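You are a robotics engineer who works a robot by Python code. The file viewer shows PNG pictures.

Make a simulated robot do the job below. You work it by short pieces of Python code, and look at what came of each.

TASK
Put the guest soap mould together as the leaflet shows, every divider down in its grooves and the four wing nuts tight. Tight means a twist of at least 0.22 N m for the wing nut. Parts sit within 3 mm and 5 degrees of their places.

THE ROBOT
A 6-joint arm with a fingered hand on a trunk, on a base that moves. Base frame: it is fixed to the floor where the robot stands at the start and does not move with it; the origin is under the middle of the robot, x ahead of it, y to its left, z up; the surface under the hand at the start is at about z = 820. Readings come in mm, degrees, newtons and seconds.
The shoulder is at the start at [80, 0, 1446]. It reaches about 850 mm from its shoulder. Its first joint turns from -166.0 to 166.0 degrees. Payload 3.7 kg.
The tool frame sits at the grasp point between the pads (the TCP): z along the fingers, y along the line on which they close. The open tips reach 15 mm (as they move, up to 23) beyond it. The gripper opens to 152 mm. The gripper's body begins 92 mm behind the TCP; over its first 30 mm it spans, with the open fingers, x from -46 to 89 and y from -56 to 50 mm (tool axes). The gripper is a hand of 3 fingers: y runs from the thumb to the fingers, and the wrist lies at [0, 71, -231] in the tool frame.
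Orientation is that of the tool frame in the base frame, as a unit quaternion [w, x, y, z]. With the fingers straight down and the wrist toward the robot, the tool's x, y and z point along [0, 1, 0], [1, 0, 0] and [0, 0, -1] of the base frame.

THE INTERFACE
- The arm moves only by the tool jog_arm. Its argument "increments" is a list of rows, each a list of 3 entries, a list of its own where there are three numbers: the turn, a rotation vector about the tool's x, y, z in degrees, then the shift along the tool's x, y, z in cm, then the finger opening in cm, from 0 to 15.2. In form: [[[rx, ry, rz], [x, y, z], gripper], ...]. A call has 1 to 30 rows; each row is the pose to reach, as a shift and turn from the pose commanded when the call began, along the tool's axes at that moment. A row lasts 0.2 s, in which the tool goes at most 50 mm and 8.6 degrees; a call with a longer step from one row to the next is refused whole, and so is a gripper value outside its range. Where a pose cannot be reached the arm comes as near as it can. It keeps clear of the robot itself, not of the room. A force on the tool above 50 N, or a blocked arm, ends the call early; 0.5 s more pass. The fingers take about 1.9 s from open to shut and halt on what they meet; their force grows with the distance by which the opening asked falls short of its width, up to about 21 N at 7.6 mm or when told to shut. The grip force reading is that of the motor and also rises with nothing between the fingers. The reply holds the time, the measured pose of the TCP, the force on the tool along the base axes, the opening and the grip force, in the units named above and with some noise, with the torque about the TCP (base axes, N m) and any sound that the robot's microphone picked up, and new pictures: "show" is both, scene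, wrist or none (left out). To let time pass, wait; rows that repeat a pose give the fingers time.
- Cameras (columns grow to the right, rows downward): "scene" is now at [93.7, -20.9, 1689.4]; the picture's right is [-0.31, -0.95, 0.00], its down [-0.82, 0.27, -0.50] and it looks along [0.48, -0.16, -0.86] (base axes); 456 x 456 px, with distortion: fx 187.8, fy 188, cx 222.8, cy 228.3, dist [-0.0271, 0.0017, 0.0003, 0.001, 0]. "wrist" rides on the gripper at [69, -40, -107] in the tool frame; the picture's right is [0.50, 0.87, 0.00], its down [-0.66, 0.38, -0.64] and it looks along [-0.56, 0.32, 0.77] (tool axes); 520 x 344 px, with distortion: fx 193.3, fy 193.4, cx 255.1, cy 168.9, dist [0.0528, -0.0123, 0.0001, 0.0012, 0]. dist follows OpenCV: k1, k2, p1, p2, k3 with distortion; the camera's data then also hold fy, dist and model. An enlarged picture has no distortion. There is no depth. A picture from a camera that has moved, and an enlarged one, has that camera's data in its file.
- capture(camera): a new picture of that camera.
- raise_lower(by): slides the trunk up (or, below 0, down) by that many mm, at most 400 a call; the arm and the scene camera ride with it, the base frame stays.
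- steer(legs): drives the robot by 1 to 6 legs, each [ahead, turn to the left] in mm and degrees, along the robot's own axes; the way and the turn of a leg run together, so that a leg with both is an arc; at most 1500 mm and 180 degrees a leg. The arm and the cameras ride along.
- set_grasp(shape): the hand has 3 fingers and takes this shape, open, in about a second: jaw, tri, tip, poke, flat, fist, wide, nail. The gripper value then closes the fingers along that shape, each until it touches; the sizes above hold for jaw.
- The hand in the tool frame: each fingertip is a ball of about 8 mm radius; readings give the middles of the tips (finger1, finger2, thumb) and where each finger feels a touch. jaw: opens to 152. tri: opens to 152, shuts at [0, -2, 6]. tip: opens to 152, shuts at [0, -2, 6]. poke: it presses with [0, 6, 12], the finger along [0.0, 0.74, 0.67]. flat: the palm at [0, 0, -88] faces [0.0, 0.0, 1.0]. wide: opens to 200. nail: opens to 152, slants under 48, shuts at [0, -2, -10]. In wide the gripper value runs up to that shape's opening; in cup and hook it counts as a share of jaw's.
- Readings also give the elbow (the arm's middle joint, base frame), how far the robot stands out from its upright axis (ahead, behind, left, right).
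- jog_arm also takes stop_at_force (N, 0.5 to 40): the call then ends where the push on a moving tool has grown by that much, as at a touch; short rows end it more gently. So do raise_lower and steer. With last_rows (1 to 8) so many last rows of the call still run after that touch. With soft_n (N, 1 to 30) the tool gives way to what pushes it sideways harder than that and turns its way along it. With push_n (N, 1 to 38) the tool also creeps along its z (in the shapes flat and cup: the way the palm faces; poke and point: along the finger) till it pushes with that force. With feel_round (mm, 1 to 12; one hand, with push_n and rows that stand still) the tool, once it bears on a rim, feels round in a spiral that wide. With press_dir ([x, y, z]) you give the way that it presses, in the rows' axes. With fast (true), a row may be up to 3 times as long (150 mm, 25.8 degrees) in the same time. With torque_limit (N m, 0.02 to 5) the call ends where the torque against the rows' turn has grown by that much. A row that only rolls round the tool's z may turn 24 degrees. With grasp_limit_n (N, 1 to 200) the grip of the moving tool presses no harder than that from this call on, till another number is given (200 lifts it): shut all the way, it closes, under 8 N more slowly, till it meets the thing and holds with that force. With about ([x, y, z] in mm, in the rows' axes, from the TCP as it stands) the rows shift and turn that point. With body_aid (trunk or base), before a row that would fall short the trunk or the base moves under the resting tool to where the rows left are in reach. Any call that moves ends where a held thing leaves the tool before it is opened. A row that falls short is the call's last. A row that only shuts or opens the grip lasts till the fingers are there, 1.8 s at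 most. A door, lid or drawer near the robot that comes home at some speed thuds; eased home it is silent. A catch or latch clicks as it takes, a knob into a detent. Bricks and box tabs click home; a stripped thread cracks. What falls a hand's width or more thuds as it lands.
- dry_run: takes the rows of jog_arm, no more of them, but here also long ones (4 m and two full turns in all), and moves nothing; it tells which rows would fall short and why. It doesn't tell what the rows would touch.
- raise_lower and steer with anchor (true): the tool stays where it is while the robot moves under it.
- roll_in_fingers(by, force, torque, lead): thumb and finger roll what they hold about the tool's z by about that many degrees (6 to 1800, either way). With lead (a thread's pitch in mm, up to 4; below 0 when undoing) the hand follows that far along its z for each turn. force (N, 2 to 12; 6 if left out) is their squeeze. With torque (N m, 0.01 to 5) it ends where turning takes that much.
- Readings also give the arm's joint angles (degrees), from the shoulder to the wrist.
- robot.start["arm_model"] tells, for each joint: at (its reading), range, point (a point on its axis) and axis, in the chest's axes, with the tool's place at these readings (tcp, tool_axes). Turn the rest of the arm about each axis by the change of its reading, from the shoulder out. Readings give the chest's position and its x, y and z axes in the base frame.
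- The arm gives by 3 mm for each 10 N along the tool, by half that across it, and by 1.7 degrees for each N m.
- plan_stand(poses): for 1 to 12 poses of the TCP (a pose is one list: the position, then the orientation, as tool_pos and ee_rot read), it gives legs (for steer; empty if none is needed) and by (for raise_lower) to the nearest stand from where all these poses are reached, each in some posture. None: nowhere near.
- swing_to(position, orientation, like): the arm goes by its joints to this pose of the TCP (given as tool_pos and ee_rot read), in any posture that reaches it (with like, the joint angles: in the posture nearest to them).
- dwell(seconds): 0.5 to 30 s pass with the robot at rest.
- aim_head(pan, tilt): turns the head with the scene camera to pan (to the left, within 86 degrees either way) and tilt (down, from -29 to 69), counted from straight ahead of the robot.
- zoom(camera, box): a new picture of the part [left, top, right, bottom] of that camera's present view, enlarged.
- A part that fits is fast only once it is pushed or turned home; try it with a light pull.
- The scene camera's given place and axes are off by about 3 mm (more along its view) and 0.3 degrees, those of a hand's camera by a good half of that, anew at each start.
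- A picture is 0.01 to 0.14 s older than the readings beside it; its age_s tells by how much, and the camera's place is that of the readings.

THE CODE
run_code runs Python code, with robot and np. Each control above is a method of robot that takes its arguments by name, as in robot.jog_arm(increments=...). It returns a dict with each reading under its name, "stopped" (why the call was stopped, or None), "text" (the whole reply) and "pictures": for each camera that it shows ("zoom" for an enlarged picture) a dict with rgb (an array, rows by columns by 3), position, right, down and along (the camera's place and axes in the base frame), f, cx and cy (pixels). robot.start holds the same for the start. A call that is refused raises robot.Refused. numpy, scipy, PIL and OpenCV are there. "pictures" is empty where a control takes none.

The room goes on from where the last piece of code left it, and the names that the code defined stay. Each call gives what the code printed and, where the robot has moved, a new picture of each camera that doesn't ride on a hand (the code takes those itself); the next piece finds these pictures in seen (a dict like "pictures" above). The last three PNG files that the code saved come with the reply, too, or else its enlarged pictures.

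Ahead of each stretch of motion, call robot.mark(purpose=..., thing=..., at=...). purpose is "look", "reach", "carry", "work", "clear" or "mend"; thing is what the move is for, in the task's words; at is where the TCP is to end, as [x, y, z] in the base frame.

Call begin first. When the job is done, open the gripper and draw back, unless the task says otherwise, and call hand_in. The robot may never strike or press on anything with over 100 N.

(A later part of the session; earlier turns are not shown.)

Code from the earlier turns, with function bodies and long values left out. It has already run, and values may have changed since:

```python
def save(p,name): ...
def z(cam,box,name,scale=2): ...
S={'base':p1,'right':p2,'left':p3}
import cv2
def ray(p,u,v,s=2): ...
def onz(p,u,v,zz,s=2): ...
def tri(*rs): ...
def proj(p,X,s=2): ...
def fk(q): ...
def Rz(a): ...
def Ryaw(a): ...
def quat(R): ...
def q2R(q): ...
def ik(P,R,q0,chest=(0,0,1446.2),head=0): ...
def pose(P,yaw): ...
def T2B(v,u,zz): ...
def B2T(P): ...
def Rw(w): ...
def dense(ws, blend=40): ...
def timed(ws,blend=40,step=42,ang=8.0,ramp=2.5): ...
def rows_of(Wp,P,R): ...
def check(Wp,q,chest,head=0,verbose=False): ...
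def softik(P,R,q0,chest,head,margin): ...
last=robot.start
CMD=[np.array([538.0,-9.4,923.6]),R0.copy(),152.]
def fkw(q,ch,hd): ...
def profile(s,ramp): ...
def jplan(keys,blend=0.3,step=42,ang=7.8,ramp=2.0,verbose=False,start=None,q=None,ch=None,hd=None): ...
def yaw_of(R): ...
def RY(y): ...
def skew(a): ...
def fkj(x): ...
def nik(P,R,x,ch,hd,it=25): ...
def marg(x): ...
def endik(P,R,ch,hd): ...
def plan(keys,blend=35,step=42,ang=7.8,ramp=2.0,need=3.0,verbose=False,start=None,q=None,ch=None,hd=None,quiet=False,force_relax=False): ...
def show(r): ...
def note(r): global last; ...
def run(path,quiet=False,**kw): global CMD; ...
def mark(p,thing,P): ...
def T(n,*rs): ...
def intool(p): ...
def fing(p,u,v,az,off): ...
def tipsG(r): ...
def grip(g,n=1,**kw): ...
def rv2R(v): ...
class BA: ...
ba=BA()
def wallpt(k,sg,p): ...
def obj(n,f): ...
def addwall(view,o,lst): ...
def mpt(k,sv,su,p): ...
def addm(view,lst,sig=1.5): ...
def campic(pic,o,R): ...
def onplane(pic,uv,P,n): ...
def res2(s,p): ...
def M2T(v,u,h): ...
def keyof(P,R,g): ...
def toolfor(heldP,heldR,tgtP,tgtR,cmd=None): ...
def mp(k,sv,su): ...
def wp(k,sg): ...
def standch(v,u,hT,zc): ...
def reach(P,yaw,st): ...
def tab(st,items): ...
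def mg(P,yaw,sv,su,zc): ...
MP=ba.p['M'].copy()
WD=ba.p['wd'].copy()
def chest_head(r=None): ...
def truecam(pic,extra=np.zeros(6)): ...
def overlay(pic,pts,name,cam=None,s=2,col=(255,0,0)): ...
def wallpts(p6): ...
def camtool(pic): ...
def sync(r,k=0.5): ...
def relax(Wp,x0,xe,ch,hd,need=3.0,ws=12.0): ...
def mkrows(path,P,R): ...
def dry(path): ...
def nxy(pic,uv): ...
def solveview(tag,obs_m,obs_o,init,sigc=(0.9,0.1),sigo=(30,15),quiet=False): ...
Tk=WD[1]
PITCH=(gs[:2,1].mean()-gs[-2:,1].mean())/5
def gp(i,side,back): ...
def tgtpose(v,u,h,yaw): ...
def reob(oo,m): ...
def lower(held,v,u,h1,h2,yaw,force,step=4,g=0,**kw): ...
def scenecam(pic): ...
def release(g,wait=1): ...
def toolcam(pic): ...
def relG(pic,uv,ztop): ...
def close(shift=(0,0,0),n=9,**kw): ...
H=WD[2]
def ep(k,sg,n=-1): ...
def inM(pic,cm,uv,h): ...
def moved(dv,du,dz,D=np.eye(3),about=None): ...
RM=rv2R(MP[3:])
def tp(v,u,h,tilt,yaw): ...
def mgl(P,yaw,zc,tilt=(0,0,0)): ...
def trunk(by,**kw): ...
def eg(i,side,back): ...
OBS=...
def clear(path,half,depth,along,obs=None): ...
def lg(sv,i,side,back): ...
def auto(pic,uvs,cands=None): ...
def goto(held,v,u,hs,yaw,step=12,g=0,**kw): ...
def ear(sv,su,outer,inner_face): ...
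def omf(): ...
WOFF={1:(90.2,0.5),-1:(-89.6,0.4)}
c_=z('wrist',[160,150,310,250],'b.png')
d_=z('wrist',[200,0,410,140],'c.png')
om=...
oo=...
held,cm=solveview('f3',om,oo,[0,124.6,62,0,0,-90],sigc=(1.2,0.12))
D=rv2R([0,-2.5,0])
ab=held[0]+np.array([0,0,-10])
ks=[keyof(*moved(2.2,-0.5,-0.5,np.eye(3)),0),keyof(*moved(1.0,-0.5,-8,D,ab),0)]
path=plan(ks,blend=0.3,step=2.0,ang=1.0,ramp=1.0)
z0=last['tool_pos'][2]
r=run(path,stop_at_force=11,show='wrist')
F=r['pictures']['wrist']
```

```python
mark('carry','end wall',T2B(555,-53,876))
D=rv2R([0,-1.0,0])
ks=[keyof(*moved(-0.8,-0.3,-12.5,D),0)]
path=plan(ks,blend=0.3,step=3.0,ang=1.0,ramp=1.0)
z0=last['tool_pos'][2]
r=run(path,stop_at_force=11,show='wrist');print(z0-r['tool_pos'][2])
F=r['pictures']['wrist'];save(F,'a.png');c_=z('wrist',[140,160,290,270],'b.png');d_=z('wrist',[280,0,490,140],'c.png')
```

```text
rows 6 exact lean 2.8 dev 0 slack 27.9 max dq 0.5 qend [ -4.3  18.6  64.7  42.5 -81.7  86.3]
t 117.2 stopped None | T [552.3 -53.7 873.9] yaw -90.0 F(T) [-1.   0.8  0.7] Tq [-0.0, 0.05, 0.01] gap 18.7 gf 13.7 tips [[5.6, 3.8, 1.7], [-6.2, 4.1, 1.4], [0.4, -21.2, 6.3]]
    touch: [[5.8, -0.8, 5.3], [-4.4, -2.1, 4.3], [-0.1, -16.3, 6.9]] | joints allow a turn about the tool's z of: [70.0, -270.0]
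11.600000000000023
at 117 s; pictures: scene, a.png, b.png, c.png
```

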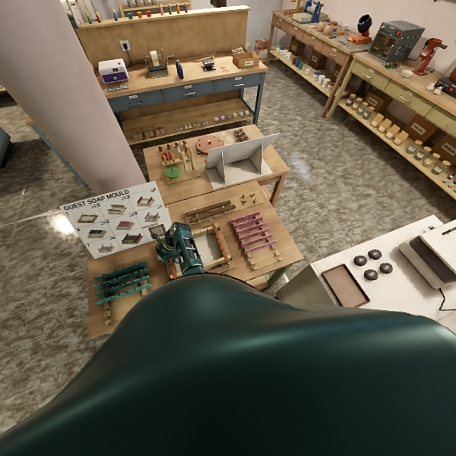

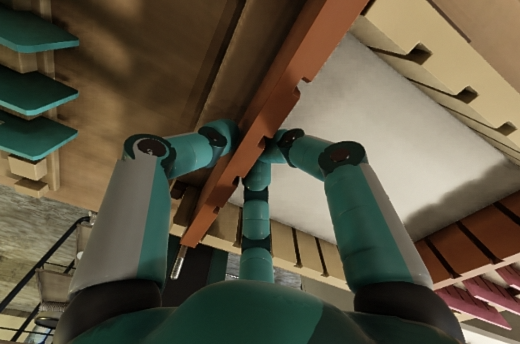

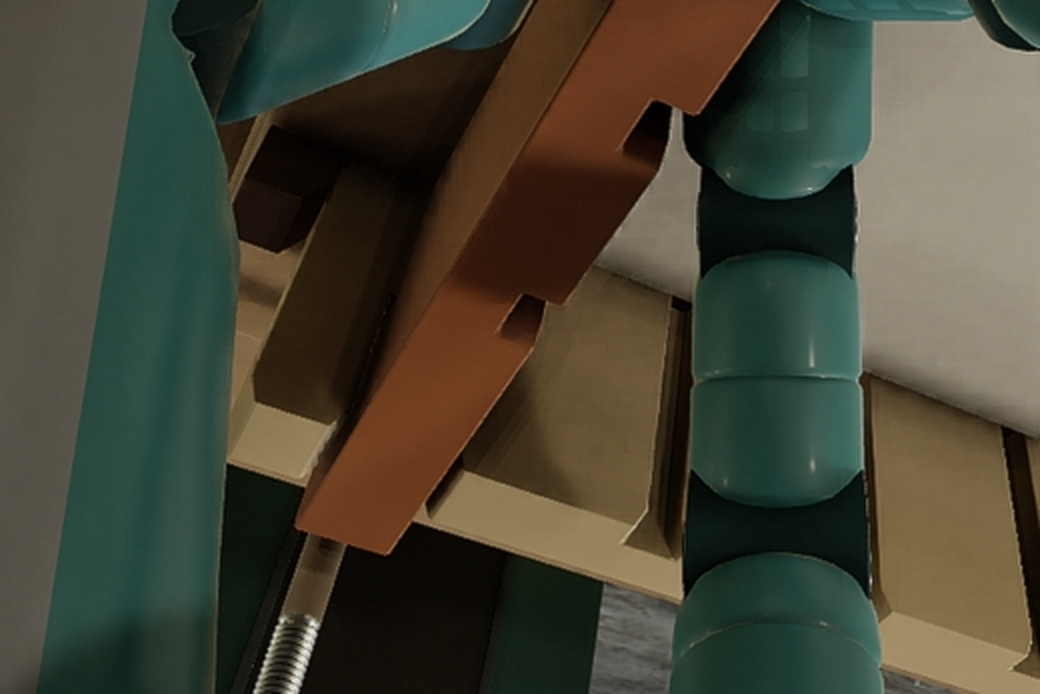

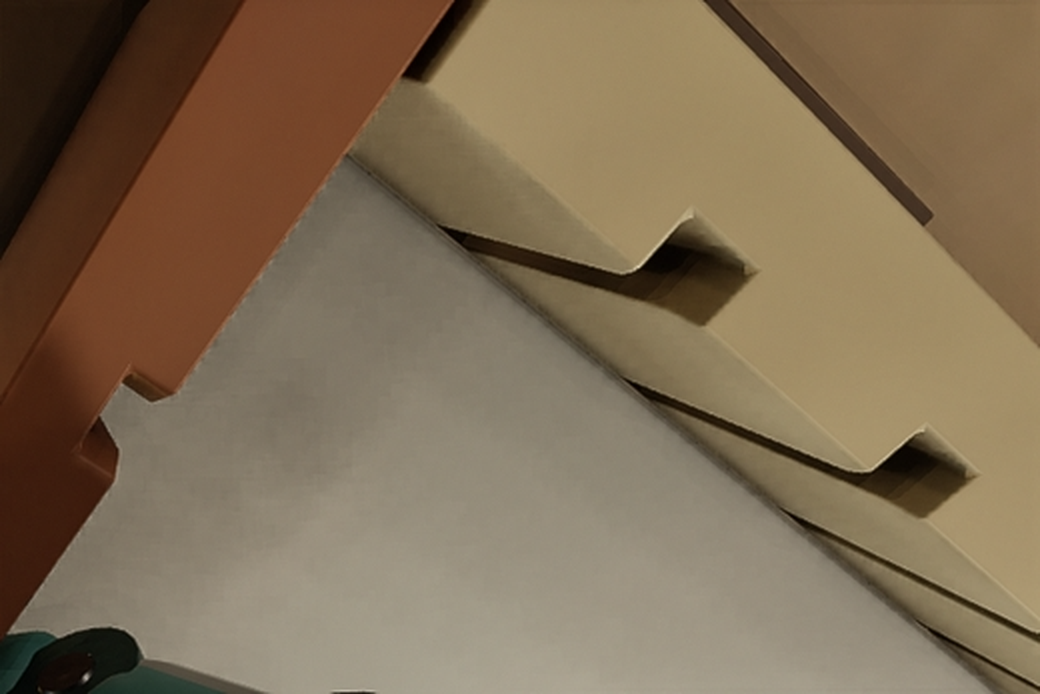

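```python
om=[(d_,lg(1,2.5,1,1),(692,207)),(d_,lg(1,2.5,-1,1),(761,271)),(d_,lg(1,2.5,1,0),(632,272)),(d_,lg(1,2.5,-1,0),(704,326)),(d_,lg(1,1.5,1,1),(926,424)),(d_,lg(1,1.5,-1,1),(980,476)),
(c_,lg(-1,2.5,1,1),(621,543)),(c_,lg(-1,2.5,-1,1),(672,558)),(c_,lg(-1,.5,1,1),(1009,668)),(c_,ear(-1,1,1,1),(255,402)),(c_,ear(-1,1,1,0),(228,458)),(c_,ear(-1,1,0,0),(301,479)),(c_,ear(-1,1,0,1),(329,424))]
oo=[(d_,eg(1.5,1,1),(130,365)),(d_,eg(1.5,-1,1),(73,448)),(d_,eg(1.5,1,0),(178,392)),(d_,eg(1.5,-1,0),(113,480)),(c_,eg(-.5,1,1),(653,99)),(c_,eg(-.5,-1,1),(619,149)),(c_,eg(-1.5,1,1),(522,292)),(c_,eg(-1.5,-1,1),(495,332)),(c_,ep('t',-1),(296,527)),(c_,ep('t',-1,1),(388,555)),
(d_,(-Tk/2,0,0),(245,0),(0,1,0)),(d_,(Tk/2,0,0),(455,0),(0,1,0)),(d_,(-Tk/2,0,-H),(148,0),(0,1,0)),(d_,(-Tk/2,0,-H),(0,260),(0,1,0))]
held,cm=solveview('f4',om,oo,[0,124.6,47,0,0,-90],sigc=(1.2,0.12))
for sg in (1,-1): print('top',RM.T@(held[0]+held[1]@np.array([0,sg*90.3,0])-MP[:3]))
```

```text
f4 cam [1.22, -0.5, -0.71, -0.17, -0.01, 0.07] 
  obj in mould [0.8, 123.92, 46.41] tilt [0.55, 0.09, -0.03] sd [0.15, 0.14, 0.33, 0.23, 0.19, 0.09] rms 1.29 bad [(2, [2.9, -2.3]), (7, [2.6, 2.6]), (14, [-0.5, 3.0]), (17, [0.5, -2.5]), (18, [-2.5, 2.6])]
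top [ 91.1 123.9  46.3]
top [-89.5 124.   46.5]
at 117 s; pictures: none, as the robot has not moved
```

```python
def bc(n,pic): return campic(pic,*ba.cam(n))
A1,B1,A2,B2_=bc('h1',S['h1a']),bc('h1',S['h1b']),bc('h2',S['h2a']),bc('h2',S['h2b'])
for n,r1,r2 in [('L far',ray(A1,112,110),ray(A2,54,68)),('L near',ray(A1,122,142),ray(A2,79,117)),('R far',ray(B1,868,106),ray(B2_,958,66)),('R near',ray(B1,857,139),ray(B2_,928,117)),('slotL',ray(A1,428,92),ray(A2,557,56)),('slotR',ray(B1,550,91),ray(B2_,440,54)),('L tab',ray(A1,327,110),ray(A2,376,69)),('R tab',ray(B1,650,107),ray(B2_,631,67))]:
    x,e=tri(r1,r2);print(n,x,np.round(e,2))
for zz in (866,867):
    print(zz,np.array([onz(A1,x,110,zz) for x in (112,327,391,571,632,818,873)]+[onz(B1,x,107,zz) for x in (92,152,334,403,585,650,868)])[:,:2].T)
L3=scenecam(S['left']);L4=scenecam(S['left2'])
print(np.array([onz(L3,*p,866.5) for p in [(177,236),(175,317),(174,401),(175,491)]]),np.array([onz(L4,*p,866.5) for p in [(722,116),(738,194),(747,275),(762,360)]]))
```

```text
L far [470.9 316.6 868. ] [0. 0.]
L near [467.1 317.4 867.5] [0. 0.]
R far [471.7  77.4 867.9] [0.1 0.1]
R near [467.8  76.6 867.2] [0. 0.]
slotL [471.1 280.2 848.8] [0.1 0.1]
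slotR [471.6 114.8 849.1] [0. 0.]
L tab [470.9 286.6 868.3] [0. 0.]
R tab [471.6 107.7 868.8] [0.1 0.1]
866 [[470.6 470.7 470.7 470.8 470.8 470.9 470.9 471.2 471.3 471.3 471.3 471.4 471.4 471.5]
 [317.9 287.7 278.8 253.5 245.  219.  211.3 184.4 176.  150.6 141.  115.6 106.5  76.2]]
867 [[470.8 470.8 470.8 470.9 470.9 471.  471.  471.3 471.4 471.4 471.4 471.5 471.5 471.6]
 [317.2 287.2 278.3 253.2 244.7 218.8 211.2 184.4 176.1 150.8 141.2 116.  107.   76.8]]
[[581.2 317.8 866.5]
 [543.9 318.2 866.5]
 [506.7 318.2 866.5]
 [468.3 317.4 866.5]] [[585.6  76.9 866.5]
 [546.9  74.8 866.5]
 [509.1  75.7 866.5]
 [470.5  74.4 866.5]]
at 117 s; pictures: none, as the robot has not moved
```

```python
OBS.append((M2T(0,124.6,0),(110,7),MP[2]+46.4))
mark('clear','end wall',CMD[0]+[0,0,60])
r=release(31)
CMD[0]=0.5*(CMD[0]+np.array(r['tool_pos']))
mark('reach','long divider',T2B(472.3,197,866))
path=plan([keyof(CMD[0]+[0,0,25],CMD[1],31),(T2B(545,-30,945),-95,28),(T2B(472.3,197,952),-119.8,20)],blend=[10,35])
if dry(path):
    r=run(path);r=trunk(-58)
    F=robot.capture(camera='wrist')['pictures']['wrist'];r['pictures']={'wrist':F};sync(r,0.7);save(F,'a.png')
    c_=z('wrist',[40,50,220,170],'b.png');d_=z('wrist',[295,50,475,170],'c.png')
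```

```text
t 118.6 stopped None | T [552.1 -53.7 873.8] yaw -90.0 F(T) [ 0.  -0.4  0.1] Tq [0.01, 0.01, -0.01] gap 30.9 gf 0.0 tips [[20.4, 10.2, 6.1], [-20.1, 11.1, 5.3], [-0.6, -23.6, 6.1]]
    mean force: [0.18, 0.11, 0.55] | joints allow a turn about the tool's z of: [70.0, -270.0]
rows 10 exact lean 2.8 dev 0 slack 6.1 max dq 11.6 qend [-46.5  18.7  82.6  11.1 -62.8 162.9]
t 121.1 stopped None | T [469.6 196.8 952.9] yaw -119.3 F(T) [0.5 0.2 1. ] Tq [-0.03, -0.0, 0.01] gap 18.4 gf 0.1 tips [[16.1, 9.1, 6.5], [-15.7, 8.9, 6.0], [0.0, -18.6, 6.9]]
    joints allow a turn about the tool's z of: [0.0, -130.0]
t 122.3 stopped None | T [470.3 197.4 895. ] yaw -119.3 F(T) [-0.2 -0.   0.6] Tq [-0.02, -0.0, -0.03] gap 18.4 gf 0.2 tips [[16.1, 9.1, 6.5], [-15.7, 8.9, 6.0], [0.0, -18.6, 6.9]]
chest 1477.6 -> 1419.9
sync [array([470.3, 197.4, 895. ]), array([470.3, 198. , 895.2])] err [-2.   0.7  1.1] [0.32, 0.09, 0.54]
at 122 s; pictures: scene, a.png, b.png, c.png
```

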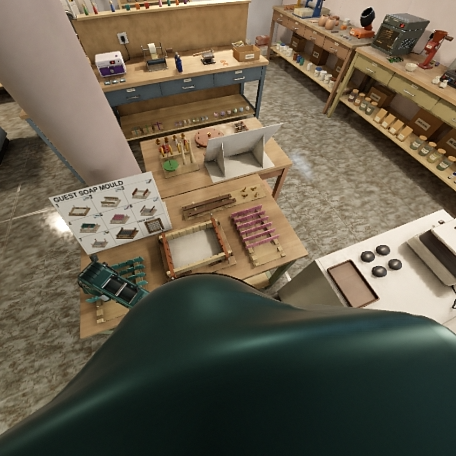

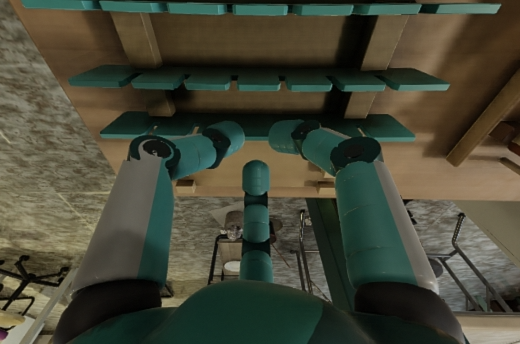

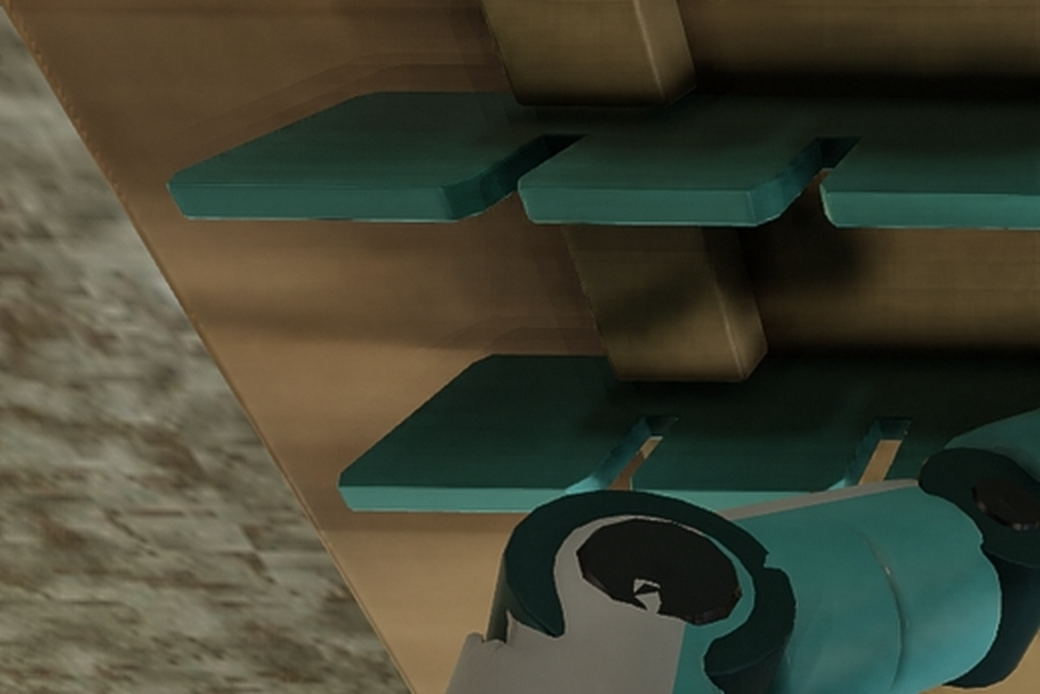

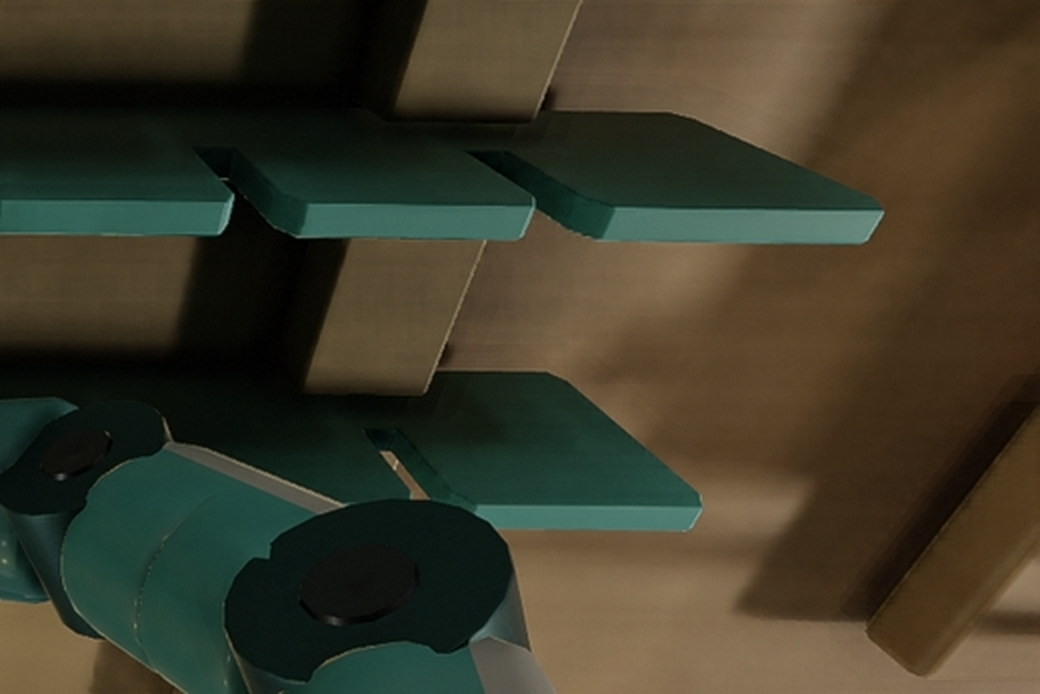

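```python
c,d=truecam(c_),truecam(d_)
for zt in (867.7,869.8):
    A=np.array([onz(c,339,487,zt),onz(d,702,507,zt),onz(c,349,509,zt),onz(d,691,529,zt)]);print(zt,A[:,:2].T)
    n=np.cross(A[0]-A[1],[0,0,1]);n/=np.linalg.norm(n);mid=(A[0]+A[1])/2
    print(np.array([onplane(p,uv,mid,n)-mid for p,uv in [(c,(643,417)),(c,(677,417)),(d,(363,429)),(d,(400,430)),(c,(493,355)),(d,(548,373)),(c,(343,471)),(d,(699,493)),(c,(471,365)),(d,(570,383))]])[:,1:].T)
    A=np.array([onz(c,166,185,zt),onz(d,884,211,zt),onz(c,186,217,zt),onz(d,866,243,zt),onz(c,440,187,zt),onz(c,518,189,zt),onz(d,536,205,zt),onz(d,613,208,zt)]);print(' t2',A[:,:2].T)
```

```text
867.7 [[469.7 471.1 466.3 467.6]
 [317.2  76.2 317.5  75.8]]
[[  88.3   83.4  -83.3  -88.6  120.8 -120.6  122.5 -122.3  122.4 -122.3]
 [ -20.9  -21.   -21.1  -20.9  -41.6  -41.    -4.2   -3.7  -37.8  -37.4]]
 t2 [[508.1 509.3 504.6 505.8 508.4 508.3 509.3 509.1]
 [317.6  76.2 317.4  76.  287.  278.3 115.2 106.5]]
869.8 [[470.9 472.3 467.6 468.9]
 [315.3  78.1 315.7  77.8]]
[[  86.9   82.   -81.9  -87.2  118.9 -118.7  120.6 -120.4  120.5 -120.3]
 [ -20.5  -20.6  -20.8  -20.6  -40.9  -40.4   -4.1   -3.6  -37.2  -36.9]]
 t2 [[508.8 509.9 505.3 506.5 509.  509.  509.9 509.8]
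 [315.7  78.2 315.5  78.  285.6 277.1 116.6 108. ]]
at 122 s; pictures: none, as the robot has not moved
```

```python
def pick(pics_uv,ztop,offs,depth,g,yawoff,limit,n=11,sgn=1):
    """two end points of the top edge that faces the camera; offs: TCP's offset from that edge toward the camera"""
    (X1,_,tcp),(X2,_,_)=[relG(p,uv,ztop) for p,uv in pics_uv]
    mid=(X1+X2)/2;dirv=(X1-X2)/np.linalg.norm(X1-X2)
    q=truecam(pics_uv[0][0]);rt=q['right'];dy=np.degrees(np.arctan2(np.cross(-rt,dirv)[2],-rt[:2]@dirv[:2]))
    nrm=np.cross([0,0,1],dirv);nrm*=np.sign(nrm@(q['position']-tcp))
    d=mid+nrm*offs;d[2]+=6-depth
    Tn=B2T(CMD[0]);goal=Tn+d;y=keyof(CMD[0],CMD[1],0)[1]+dy
    print('len %.1f'%np.linalg.norm(X1-X2),'shift',d,'dyaw %.2f'%dy,'centre',tcp+mid)
    path=plan([(T2B(goal[0],goal[1],ztop+17+Tn[2]-tcp[2]),y,g),(T2B(*goal),y,g)],blend=4,step=10,ramp=1.5)
    r=run(path,stop_at_force=4)
    if r['stopped']: return r
    return close((0,0,0),n=n,grasp_limit_n=limit)
r=pick([(c_,(339,487)),(d_,(702,507))],869.3,1.0,8,20,0,8)
save(r['pictures']['wrist'],'a.png')
```

```text
len 238.1 shift [  2.   -1.3 -27.9] dyaw -0.50 centre [471.3 196.7 869.3]
rows 5 exact lean 0.2 dev 0 slack 6.4 max dq 1.7 qend [-46.5  18.6  76.8  11.8 -57.  161.6]
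t 124.2 stopped None | T [471.8 196.4 865.7] yaw -119.8 F(T) [-0.3  0.2  0.3] Tq [0.02, -0.02, 0.02] gap 18.4 gf 0.1 tips [[16.1, 9.1, 6.5], [-15.7, 8.9, 6.0], [0.0, -18.6, 6.9]]
    joints allow a turn about the tool's z of: [0.0, -110.0]
t 126.9 stopped None | T [471.6 196.5 865.7] yaw -119.8 F(T) [-0.9 -1.  -0.2] Tq [0.02, 0.02, -0.01] gap 0.0 gf 7.8 tips [[7.1, 4.6, 5.7], [-9.9, 5.6, 7.7], [-0.4, -7.1, 5.6]]
    mean force: [-0.01, -0.1, 0.3] | touch: [[2.1, 3.5, 6.6], [-6.0, 3.3, 6.8], [-2.8, -3.4, 6.7]] | joints allow a turn about the tool's z of: [0.0, -110.0]
[[7.533716857408417, 3.8487803668695153, 5.7], [-0.10025773880714439, -11.373651497465943, 7.7], [-6.348780366869514, 3.203589838486224, 5.6]]
at 127 s; pictures: scene, a.png
```

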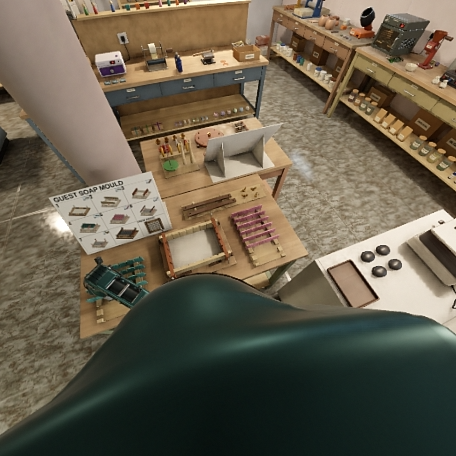

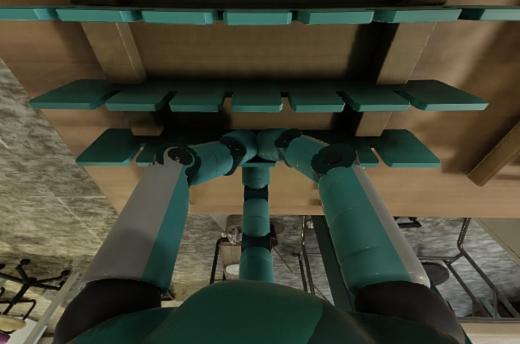

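```python
def carry_teal(i,thing='long divider'):
    sync(last,0.4) if 'wrist' in last.get('pictures',{}) else None
    Tn=B2T(CMD[0]);y=keyof(CMD[0],CMD[1],0)[1];tg=M2T(i*PITCH+3,0,93)
    mark('carry',thing,T2B(tg[0],tg[1],880))
    path=plan([(T2B(Tn[0],Tn[1],885),y,0),(T2B(Tn[0],Tn[1],950),y,0),(T2B(tg[0],tg[1],950),-119.8,0),(T2B(*tg),-119.8,0)],blend=[5,30,15],step=34,ramp=2.5)
    if dry(path):
        r=run(path,show='wrist');sync(r);print(tipsG(r).round(1).tolist());return r
r=carry_teal(1.5)
save(r['pictures']['wrist'],'a.png');c_=z('wrist',[40,60,200,180],'b.png');d_=z('wrist',[312,60,472,180],'c.png')
```

```text
sync [array([471.6, 196.5, 865.7]), array([471.9, 196.8, 866.5])] err [-1.2  0.5 -0.8] [0.2, 0.09, 0.18]
rows 17 exact lean 0.1 dev 0 slack 4.8 max dq 6.7 qend [  8.9  24.1  82.1  37.4 -90.6 114.8]
t 130.7 stopped None | T [ 608.  -170.5  931.6] yaw -120.2 F(T) [-0.   0.1 -0.1] Tq [-0.02, 0.01, 0.0] gap 0.0 gf 8.0 tips [[7.1, 4.6, 5.7], [-9.9, 5.6, 7.7], [-0.4, -7.1, 5.6]]
    touch: [[1.9, 3.4, 7.0], [-4.4, 3.2, 6.7], [-1.9, -3.6, 6.5]] | joints allow a turn about the tool's z of: [50.0, -50.0]
sync [array([ 608. , -170.5,  931.6]), array([ 607.4, -170. ,  932.3])] err [-1.  -0.8  0.9] [-0.16, 0.07, -0.41]
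[[7.5, 3.8, 5.7], [-0.1, -11.4, 7.7], [-6.3, 3.2, 5.6]]
at 131 s; pictures: scene, a.png, b.png, c.png
```

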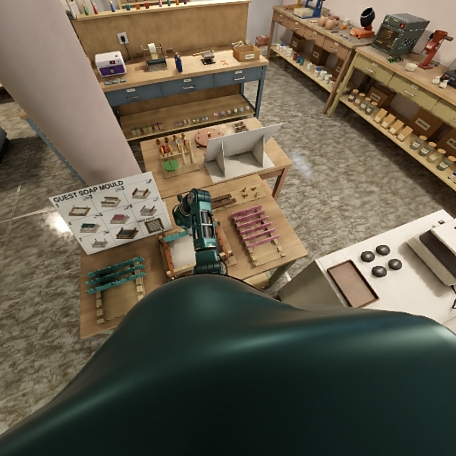

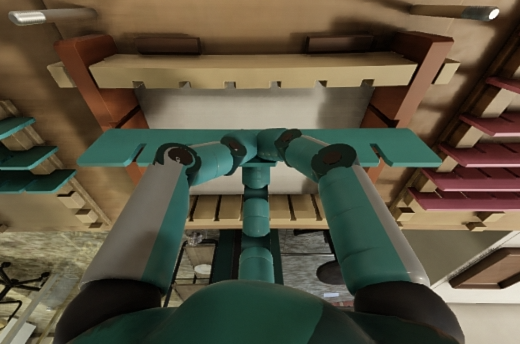

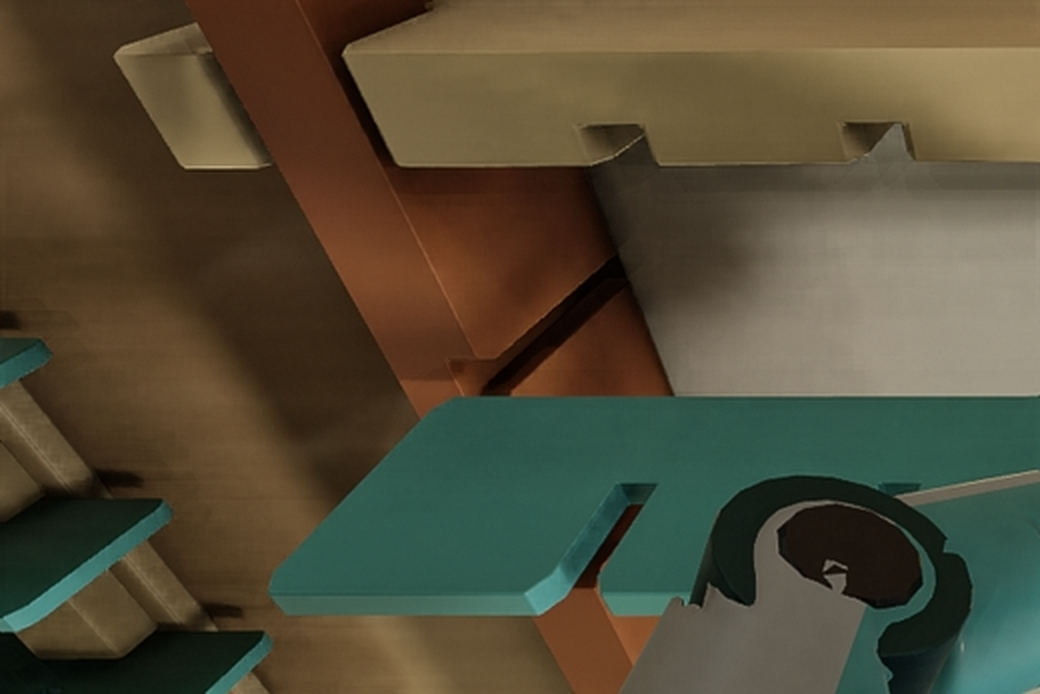

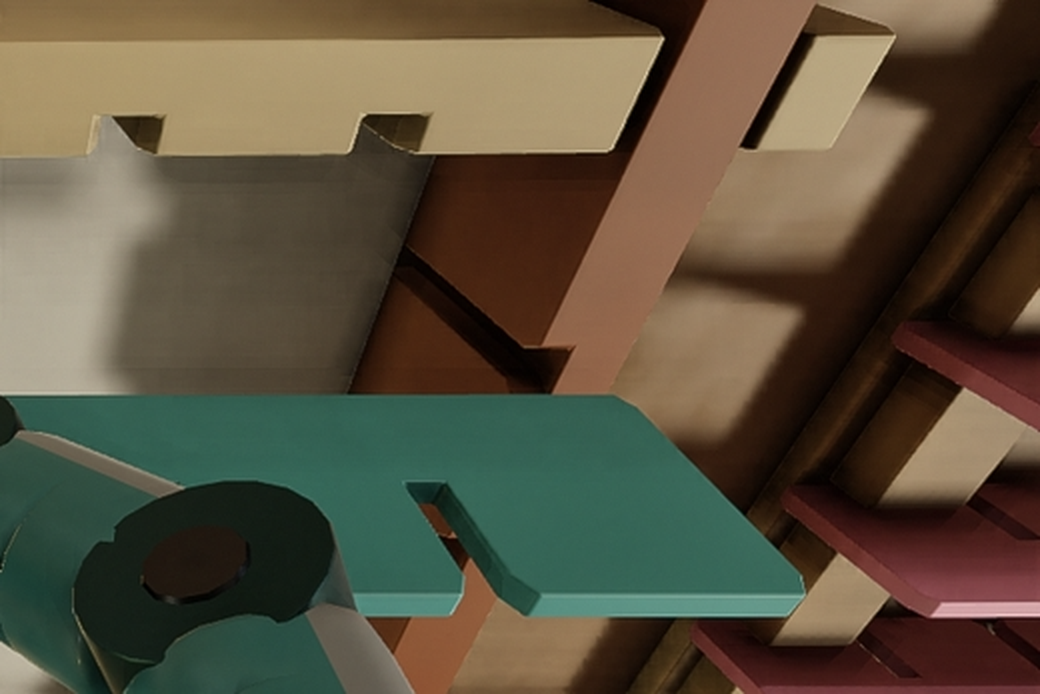

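```python
def notchc(sv,su,inner_face): return np.array([WOFF[sv][0]-sv*(Tk/2 if inner_face else -Tk/2),WOFF[sv][1]+su*WD[7],H])
om=[(c_,notchc(1,1,0),(343,52)),(c_,notchc(1,1,1),(398,166)),(c_,ear(1,1,1,0),(113,55)),(c_,ear(1,1,1,1),(182,168)),(c_,lg(1,2.5,1,1),(574,125)),(c_,lg(1,2.5,-1,1),(646,125)),(c_,lg(1,1.5,1,1),(837,122)),(c_,lg(1,1.5,-1,1),(907,122)),
(d_,lg(1,-1.5,1,1),(93,115)),(d_,lg(1,-1.5,-1,1),(165,115)),(d_,lg(1,-2.5,1,1),(360,114)),(d_,lg(1,-2.5,-1,1),(433,114)),(d_,notchc(1,-1,0),(665,37)),(d_,notchc(1,-1,1),(613,151)),(d_,ear(1,-1,1,0),(894,33)),(d_,ear(1,-1,1,1),(831,148))]
TT=3.55;TD=dict(Lt=119.1,Lf=121.0,Lb=119.3,H=40.8,sd=20.6,sw=2.5,sc=2.5*PITCH,tw=4.5)
def teal_obs(c_,d_,L,Rr,D=None):
    D=D or TD;x=TT/2;out=[]
    for pic,sg,k in ((c_,1,L),(d_,-1,Rr)):
        M={'t':(x,sg*D['Lt'],0),'tn':(-x,sg*D['Lt'],0),'to':(x,sg*(D['sc']+D['tw']),0),'ti':(x,sg*(D['sc']-D['tw']),0),'so':(x,sg*(D['sc']+D['sw']),-D['sd']),'si':(x,sg*(D['sc']-D['sw']),-D['sd']),'b':(x,sg*D['Lb'],-D['H'])}
        for n,uv in k.items():
            if n in M: out.append((pic,M[n],uv))
            elif n[0]=='e': out.append((pic,(x,sg*D['Lf'],0),uv,(0,0,1)))
    return out
KL=dict(t=(270,596),tn=(285,613),to=(526,595),ti=(601,593),so=(620,484),si=(658,484),b=(456,398),e1=(432,409),e2=(273,576))
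KR=dict(t=(805,594),tn=(789,615),to=(542,594),ti=(463,593),so=(444,482),si=(403,481),b=(614,395),e1=(638,407),e2=(801,575))
held,cm=solveview('t1',om,teal_obs(c_,d_,KL,KR),[51,0,96,0,0,0],sigc=(1.2,0.12))
for pic,K in ((c_,KL),(d_,KR)):
    q=campic(pic,*cm);print({n:np.round(held[1].T@(onplane(q,uv,held[0]+held[1][:,0]*TT/2,held[1][:,0])-held[0]),1)[1:].tolist() for n,uv in K.items()})
print('grooves',[inM(c_,cm,p,H) for p in [(446,360),(479,359)]],[inM(d_,cm,p,H) for p in [(576,346),(541,346)]])
print('bottom',[RM.T@(held[0]+held[1]@np.array([0,sg*120,-TD['H']])-MP[:3]) for sg in (1,-1)])
```

```text
t1 cam [0.85, -0.53, -0.93, 0.04, -0.07, 0.06] 
  obj in mould [49.46, -2.44, 97.02] tilt [-0.52, -4.3, -0.05] sd [0.13, 0.21, 0.14, 0.11, 0.22, 0.07] rms 1.03 bad [(17, [3.0, 1.6]), (26, [-2.7, 0.4])]
{'t': [118.9, 0.5], 'tn': [115.3, 3.3], 'to': [89.1, 0.3], 'ti': [80.5, -0.1], 'so': [87.2, -20.8], 'si': [82.3, -20.8], 'b': [119.2, -40.8], 'e1': [121.1, -38.1], 'e2': [120.8, -3.0]}
{'t': [-119.0, 0.2], 'tn': [-115.0, 3.6], 'to': [-89.4, 0.2], 'ti': [-80.5, -0.0], 'so': [-87.2, -20.9], 'si': [-82.1, -21.1], 'b': [-119.3, -40.7], 'e1': [-121.0, -37.8], 'e2': [-120.7, -3.1]}
grooves [array([ 55.8, 122.2,  46.4]), array([ 55.9, 117.3,  46.4])] [array([  56. , -122.2,   46.4]), array([  56. , -117.1,   46.4])]
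bottom [array([ 52.7, 117.2,  55.3]), array([  52.4, -122.8,   57.4])]
at 131 s; pictures: none, as the robot has not moved
```

```python
S['t1c'],S['t1d']=c_,d_;REF=dict(om=om,oo=teal_obs(c_,d_,KL,KR),cm=cm,held=held)
r=goto(held,51.4,0,[89.4],0,step=4)
c_=z('wrist',[40,60,200,180],'b.png');d_=z('wrist',[312,60,472,180],'c.png')
```

```text
rows 4 exact lean 4.3 dev 0 slack 21.0 max dq 2.7 qend [  8.5  27.2  75.4  36.9 -91.  115.7]
t 132.0 stopped None | T [ 607.9 -167.2  923.9] yaw -119.9 F(T) [-0.4 -0.3 -0.2] Tq [-0.02, -0.02, 0.03] gap 0.0 gf 8.4 tips [[7.1, 4.6, 5.7], [-9.9, 5.6, 7.7], [-0.4, -7.1, 5.6]]
    touch: [[1.4, 2.9, 6.1], [-4.6, 3.2, 7.4], [-1.9, -3.5, 6.6]] | joints allow a turn about the tool's z of: [50.0, -50.0]
at 132 s; pictures: scene, b.png, c.png
```

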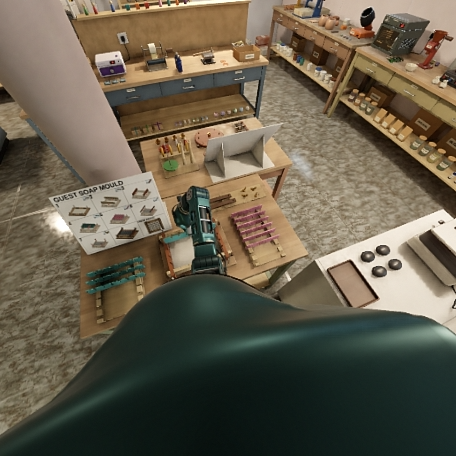

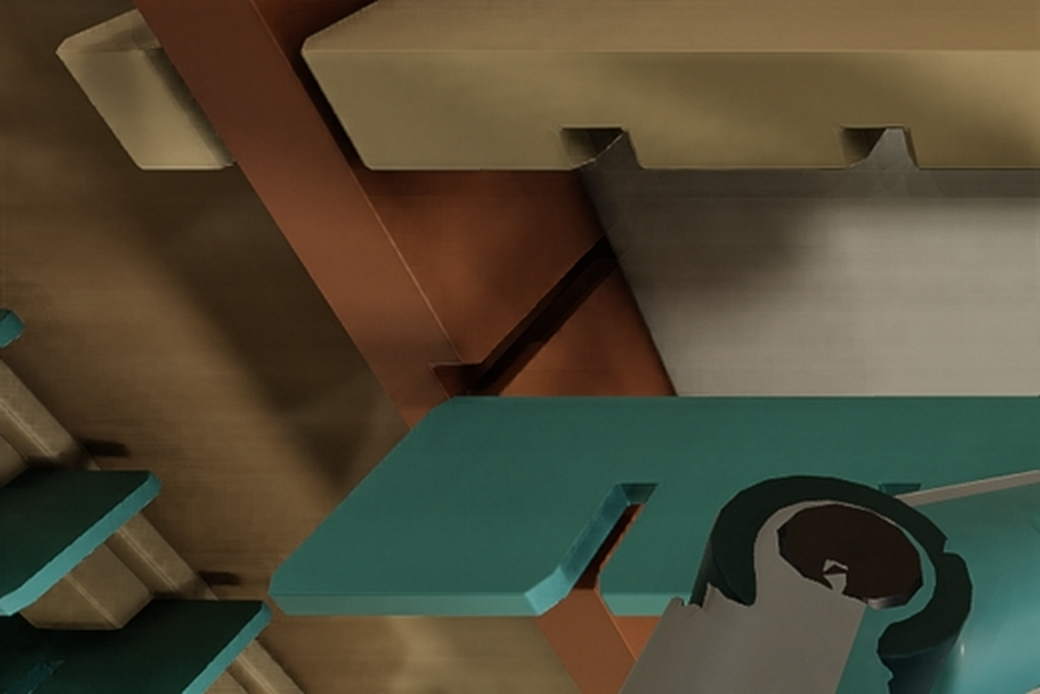

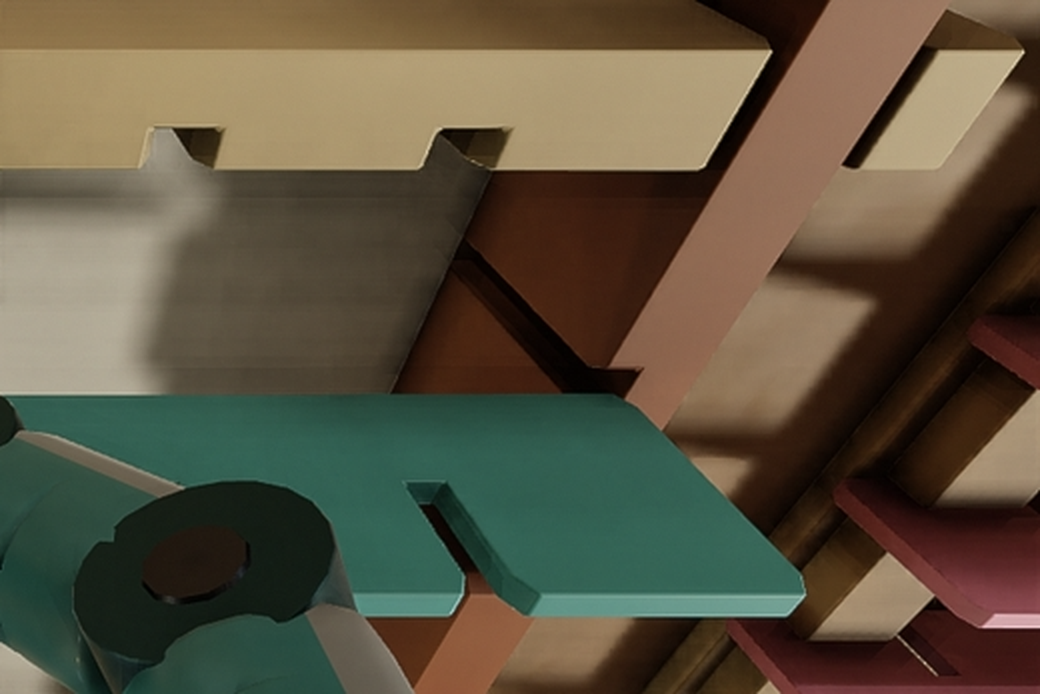

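```python
def up(pic):
    if '_up' not in pic: pic['_up']=cv2.resize(np.asarray(pic['rgb']).astype('uint8'),None,fx=2,fy=2,interpolation=cv2.INTER_CUBIC).astype('float32')
    return pic['_up']
def ncc(img,tpl,uv,rad):
    h=tpl.shape[0]//2;x,y=int(round(uv[0])),int(round(uv[1]));P=h+rad
    sub=cv2.getRectSubPix(img,(2*P+1,2*P+1),(float(x),float(y)))
    m=cv2.matchTemplate(sub,tpl,cv2.TM_CCOEFF_NORMED);_,s,_,(i,j)=cv2.minMaxLoc(m)
    def sp(a,b,c): return 0.5*(a-c)/(a-2*b+c) if a-2*b+c<0 else 0
    di=sp(m[j,i-1],m[j,i],m[j,i+1]) if 0<i<2*rad else 0;dj=sp(m[j-1,i],m[j,i],m[j+1,i]) if 0<j<2*rad else 0
    return np.array([x+i+di-rad,y+j+dj-rad]),s
def track_m(obs,cm_old,pics,cam_new=None,rad=26,h=20,thr=0.75):
    out=[];g=np.mgrid[-h:h+1,-h:h+1]
    for ob in obs:
        if len(ob)>3: continue
        qo=campic(ob[0],*cm_old);X=M2T(*ob[1]);best=None
        for pic in pics:
            qn=truecam(pic) if cam_new is None else campic(pic,*cam_new)
            if (X-qn['position'])@qn['along']<10: continue
            uv=proj(qn,X)[0];hh,ww=up(pic).shape[:2]
            if not (h<uv[0]<ww-h and h<uv[1]<hh-h): continue
            U=(uv[0]+g[1]+.5)/2-.5;V=(uv[1]+g[0]+.5)/2-.5
            D=((U-qn['cx'])/qn['f'])[...,None]*qn['right']+((V-qn['cy'])/qn['f'])[...,None]*qn['down']+qn['along']
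            Xs=qn['position']+D*((X[2]-qn['position'][2])/D[...,2])[...,None]
            uo=proj(qo,Xs.reshape(-1,3))+(np.array(ob[2])-proj(qo,X)[0])
            tpl=cv2.remap(up(ob[0]),uo[:,0].reshape(2*h+1,-1).astype('float32'),uo[:,1].reshape(2*h+1,-1).astype('float32'),cv2.INTER_LINEAR,borderMode=cv2.BORDER_REPLICATE)
            p,s=ncc(up(pic),tpl,uv,rad)
            if s>thr and (best is None or s>best[0]): best=(s,(pic,ob[1],tuple(p)))
        if best: out.append(best[1])
    return out
def track_o(obs,pmap,rad=10,h=10):
    out=[];sh={}
    for ob in obs:
        if len(ob)>3: continue
        tpl=cv2.getRectSubPix(up(ob[0]),(2*h+1,2*h+1),tuple(map(float,ob[2])));p,s=ncc(up(pmap[id(ob[0])]),tpl,ob[2],rad)
        if s>0.8: sh.setdefault(id(ob[0]),[]).append(p-np.array(ob[2]))
    med={k:np.median(v,0) for k,v in sh.items()};print('  held shift',[(m.round(1).tolist(),len(sh[k])) for k,m in med.items()])
    return [(pmap[id(o[0])],o[1],tuple(np.array(o[2])+med.get(id(o[0]),0)))+tuple(o[3:]) for o in obs]
om2=track_m(REF['om'],REF['cm'],[c_,d_]);oo2=track_o(REF['oo'],{id(S['t1c']):c_,id(S['t1d']):d_});print(len(om2))
held,cm=solveview('t1b',om2,oo2,[51,0,89,0,0,0],sigc=(1.2,0.12))
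print('grooves',[inM(c_,cm,p,H) for p in [(430,365)]],[inM(d_,cm,p,H) for p in [(644,369)]])
def ends(held,L,Hh): print('bottom ends',[RM.T@(held[0]+held[1]@np.array([0,sg*L,-Hh])-MP[:3]) for sg in (1,-1)])
ends(held,121,40.8)
```

```text
held shift [([0.1, 0.0], 6), ([0.3, 0.2], 3)]
15
t1b cam [-0.81, -0.62, -1.19, 0.03, -0.06, -0.02] 
  obj in mould [50.43, 0.21, 88.93] tilt [0.15, 0.09, 0.22] sd [0.12, 0.2, 0.13, 0.1, 0.22, 0.07] rms 1.06 bad [(0, [-0.0, 3.2]), (16, [3.0, 1.6]), (25, [-2.7, 0.4])]
grooves [array([ 55.8, 122.2,  46.4])] [array([  55.8, -122.1,   46.4])]
bottom ends [array([ 49.9, 121.3,  48.4]), array([  50.8, -120.7,   47.8])]
at 132 s; pictures: none, as the robot has not moved
```

```python
r=lower(held,51.3,0,88,43.8-2.5,0,5,step=4)
c_=z('wrist',[40,60,200,180],'b.png');d_=z('wrist',[312,60,472,180],'c.png')
```

```text
rows 14 exact lean 4.3 dev 0 slack 21.4 max dq 0.9 qend [  8.4  27.3  65.1  37.1 -82.5 109.6]
t 135.4 stopped stopped in row 14: the force on the tool changed by as much as was asked; the commanded pose now lies on the row's line, as far along as the tool got | T [ 609.7 -167.3  880.9] yaw -119.9 F(T) [0.8 1.2 0.6] Tq [-0.03, 0.03, -0.02] gap 0.0 gf 8.0 tips [[7.1, 4.6, 5.7], [-9.9, 5.6, 7.7], [-0.4, -7.1, 5.6]]
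    touch: [[2.7, 2.8, 6.4], [-6.4, 2.9, 7.0], [-1.3, -2.9, 7.0]] | joints allow a turn about the tool's z of: [50.0, -60.0] | stopped in row 14: the force on the tool changed by as much as was asked; the commanded pose now lies on the row's line, as far along as the tool got
asked to sink 47.6, sank 43.0
at 135 s; pictures: scene, b.png, c.png
```

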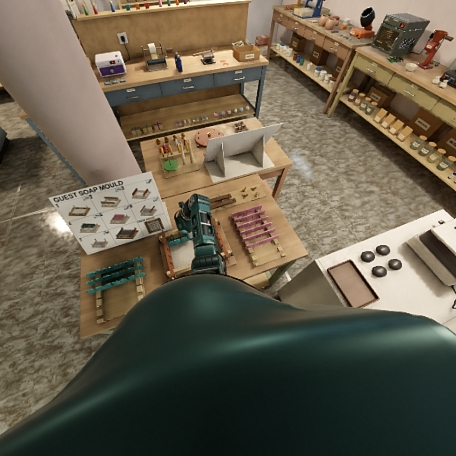

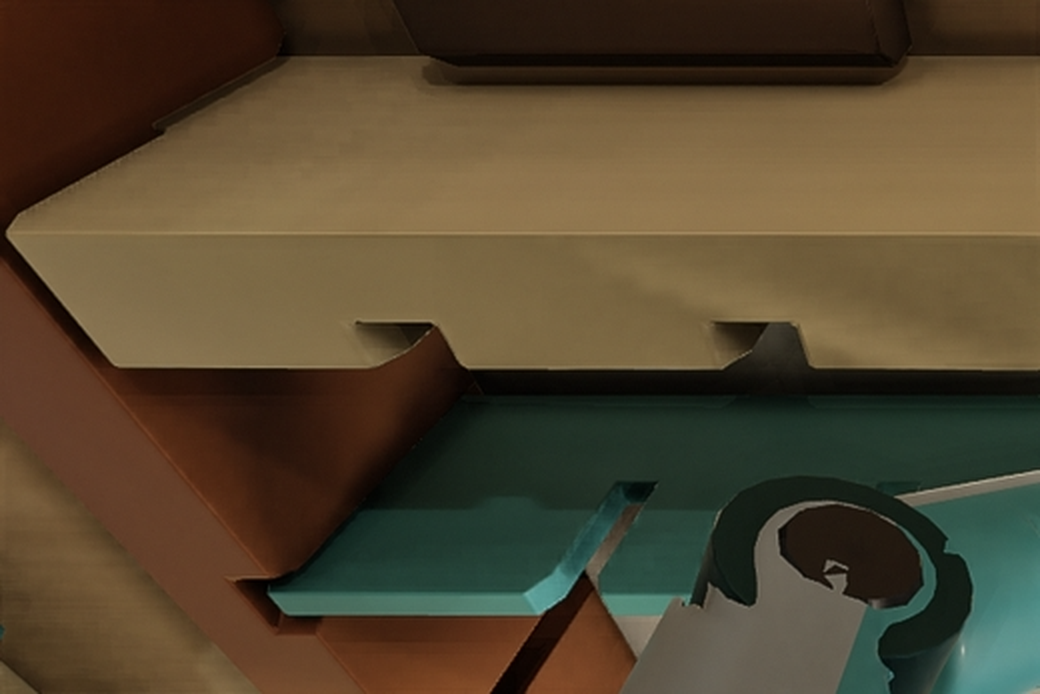

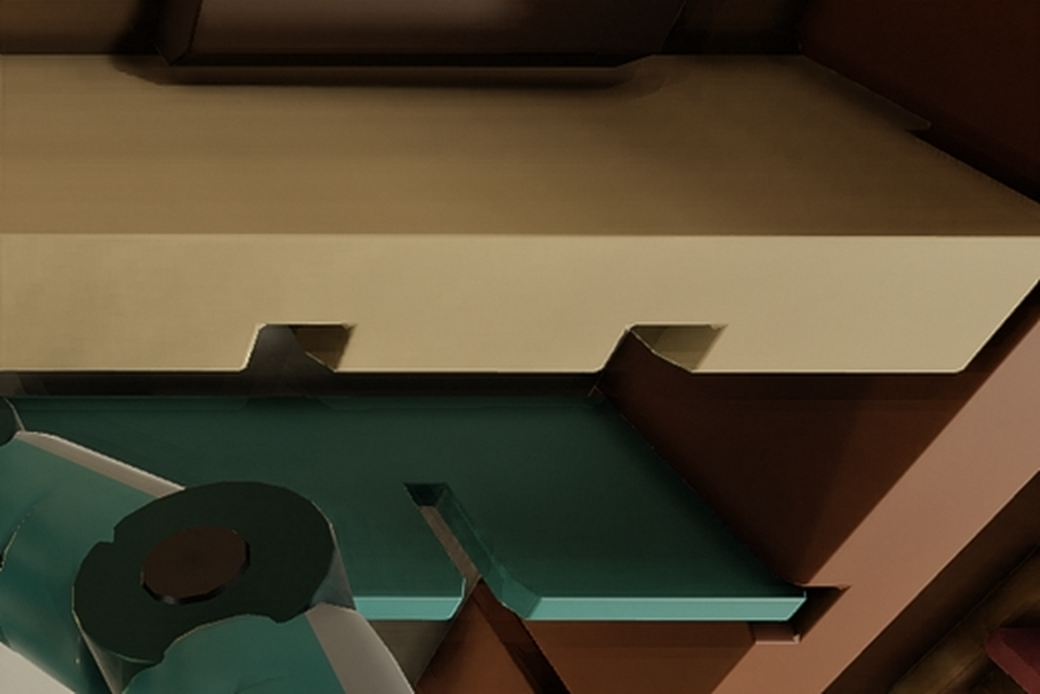

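```python
om3=[(c_,notchc(1,1,0),(6,234)),(c_,notchc(1,1,1),(115,367)),(c_,lg(1,2.5,1,1),(355,322)),(c_,lg(1,2.5,-1,1),(436,322)),(c_,lg(1,1.5,1,1),(707,322)),(c_,lg(1,1.5,-1,1),(796,322)),(d_,lg(1,-1.5,1,1),(259,324)),(d_,lg(1,-1.5,-1,1),(357,324)),(d_,lg(1,-2.5,1,1),(630,325)),(d_,lg(1,-2.5,-1,1),(728,325)),(d_,notchc(1,-1,1),(964,371)),(c_,(55.85,122.2,H),(226,579)),(c_,(46.75,122.2,H),(277,632)),(d_,(55.85,-122.2,H),(852,588)),(d_,(46.75,-122.2,H),(797,641))]
oo3=teal_obs(c_,d_,dict(t=(268,592),tn=(282,613),to=(524,593),so=(619,482),si=(657,482)),dict(t=(806,597),tn=(791,620),to=(543,598),ti=(464,597),so=(445,484),si=(404,484)))
held,cm=solveview('t1c',om3,oo3,[51,0,44,0,0,0],sigc=(1.2,0.12))
TEALTOP=(held[0]-MP[:3])[2]
def next_teal(k,g=20):
    mark('clear','long divider',CMD[0]+[0,0,50])
    r=release(13);CMD[0]=0.5*(CMD[0]+np.array(r['tool_pos']))
    v=469.7+38.2*k+2.8
    mark('reach','long divider',T2B(v,196.7,867));Tn=B2T(CMD[0])
    path=plan([keyof(CMD[0]+[0,0,22],CMD[1],13),(T2B(Tn[0],Tn[1]+20,925),-119.7,16),(T2B(v,196.7,925),-119.7,g),(T2B(v,196.7,895),-119.7,g)],blend=[10,22,22])
    if dry(path):
        r=run(path,show='wrist');sync(r,0.7);return r
r=next_teal(1)
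c_=z('wrist',[40,50,220,170],'b.png');d_=z('wrist',[295,50,475,170],'c.png')
```

```text
t1c cam [-0.1, 0.13, -1.0, -0.03, -0.07, -0.04] 
  obj in mould [52.01, 0.38, 45.93] tilt [0.0, -0.01, 0.09] sd [0.1, 0.24, 0.11, 0.13, 0.44, 0.11] rms 1.80 bad [(2, [-9.0, -1.0]), (4, [-2.8, -0.5]), (5, [2.8, -0.3]), (16, [3.3, 0.2]), (21, [-3.1, -0.3]), (25, [2.7, 1.0])]
t 136.6 stopped None | T [ 609.3 -168.8  879.9] yaw -119.9 F(T) [-0.8 -0.5 -0.1] Tq [-0.03, -0.03, 0.0] gap 14.3 gf 0.1 tips [[12.9, 7.5, 6.1], [-14.0, 7.7, 6.3], [0.4, -15.0, 6.0]]
    mean force: [0.29, -0.14, 1.02] | joints allow a turn about the tool's z of: [50.0, -60.0]
rows 13 exact lean 4.4 dev 0 slack 10.3 max dq 9.2 qend [-43.   23.9  74.5  14.  -60.7 158.2]
t 139.9 stopped None | T [511.5 197.4 893.4] yaw -119.9 F(T) [-1.  -0.4 -0.3] Tq [-0.02, -0.03, 0.01] gap 20.3 gf 0.0 tips [[16.2, 9.0, 6.0], [-16.3, 9.7, 6.1], [-0.3, -17.3, 5.8]]
    joints allow a turn about the tool's z of: [10.0, -90.0]
sync [array([511.5, 197.4, 893.4]), array([513.2, 197.8, 893.6])] err [ 1.6  0.9 -1.5] [-0.27, 0.03, -0.22]
at 140 s; pictures: scene, b.png, c.png
```

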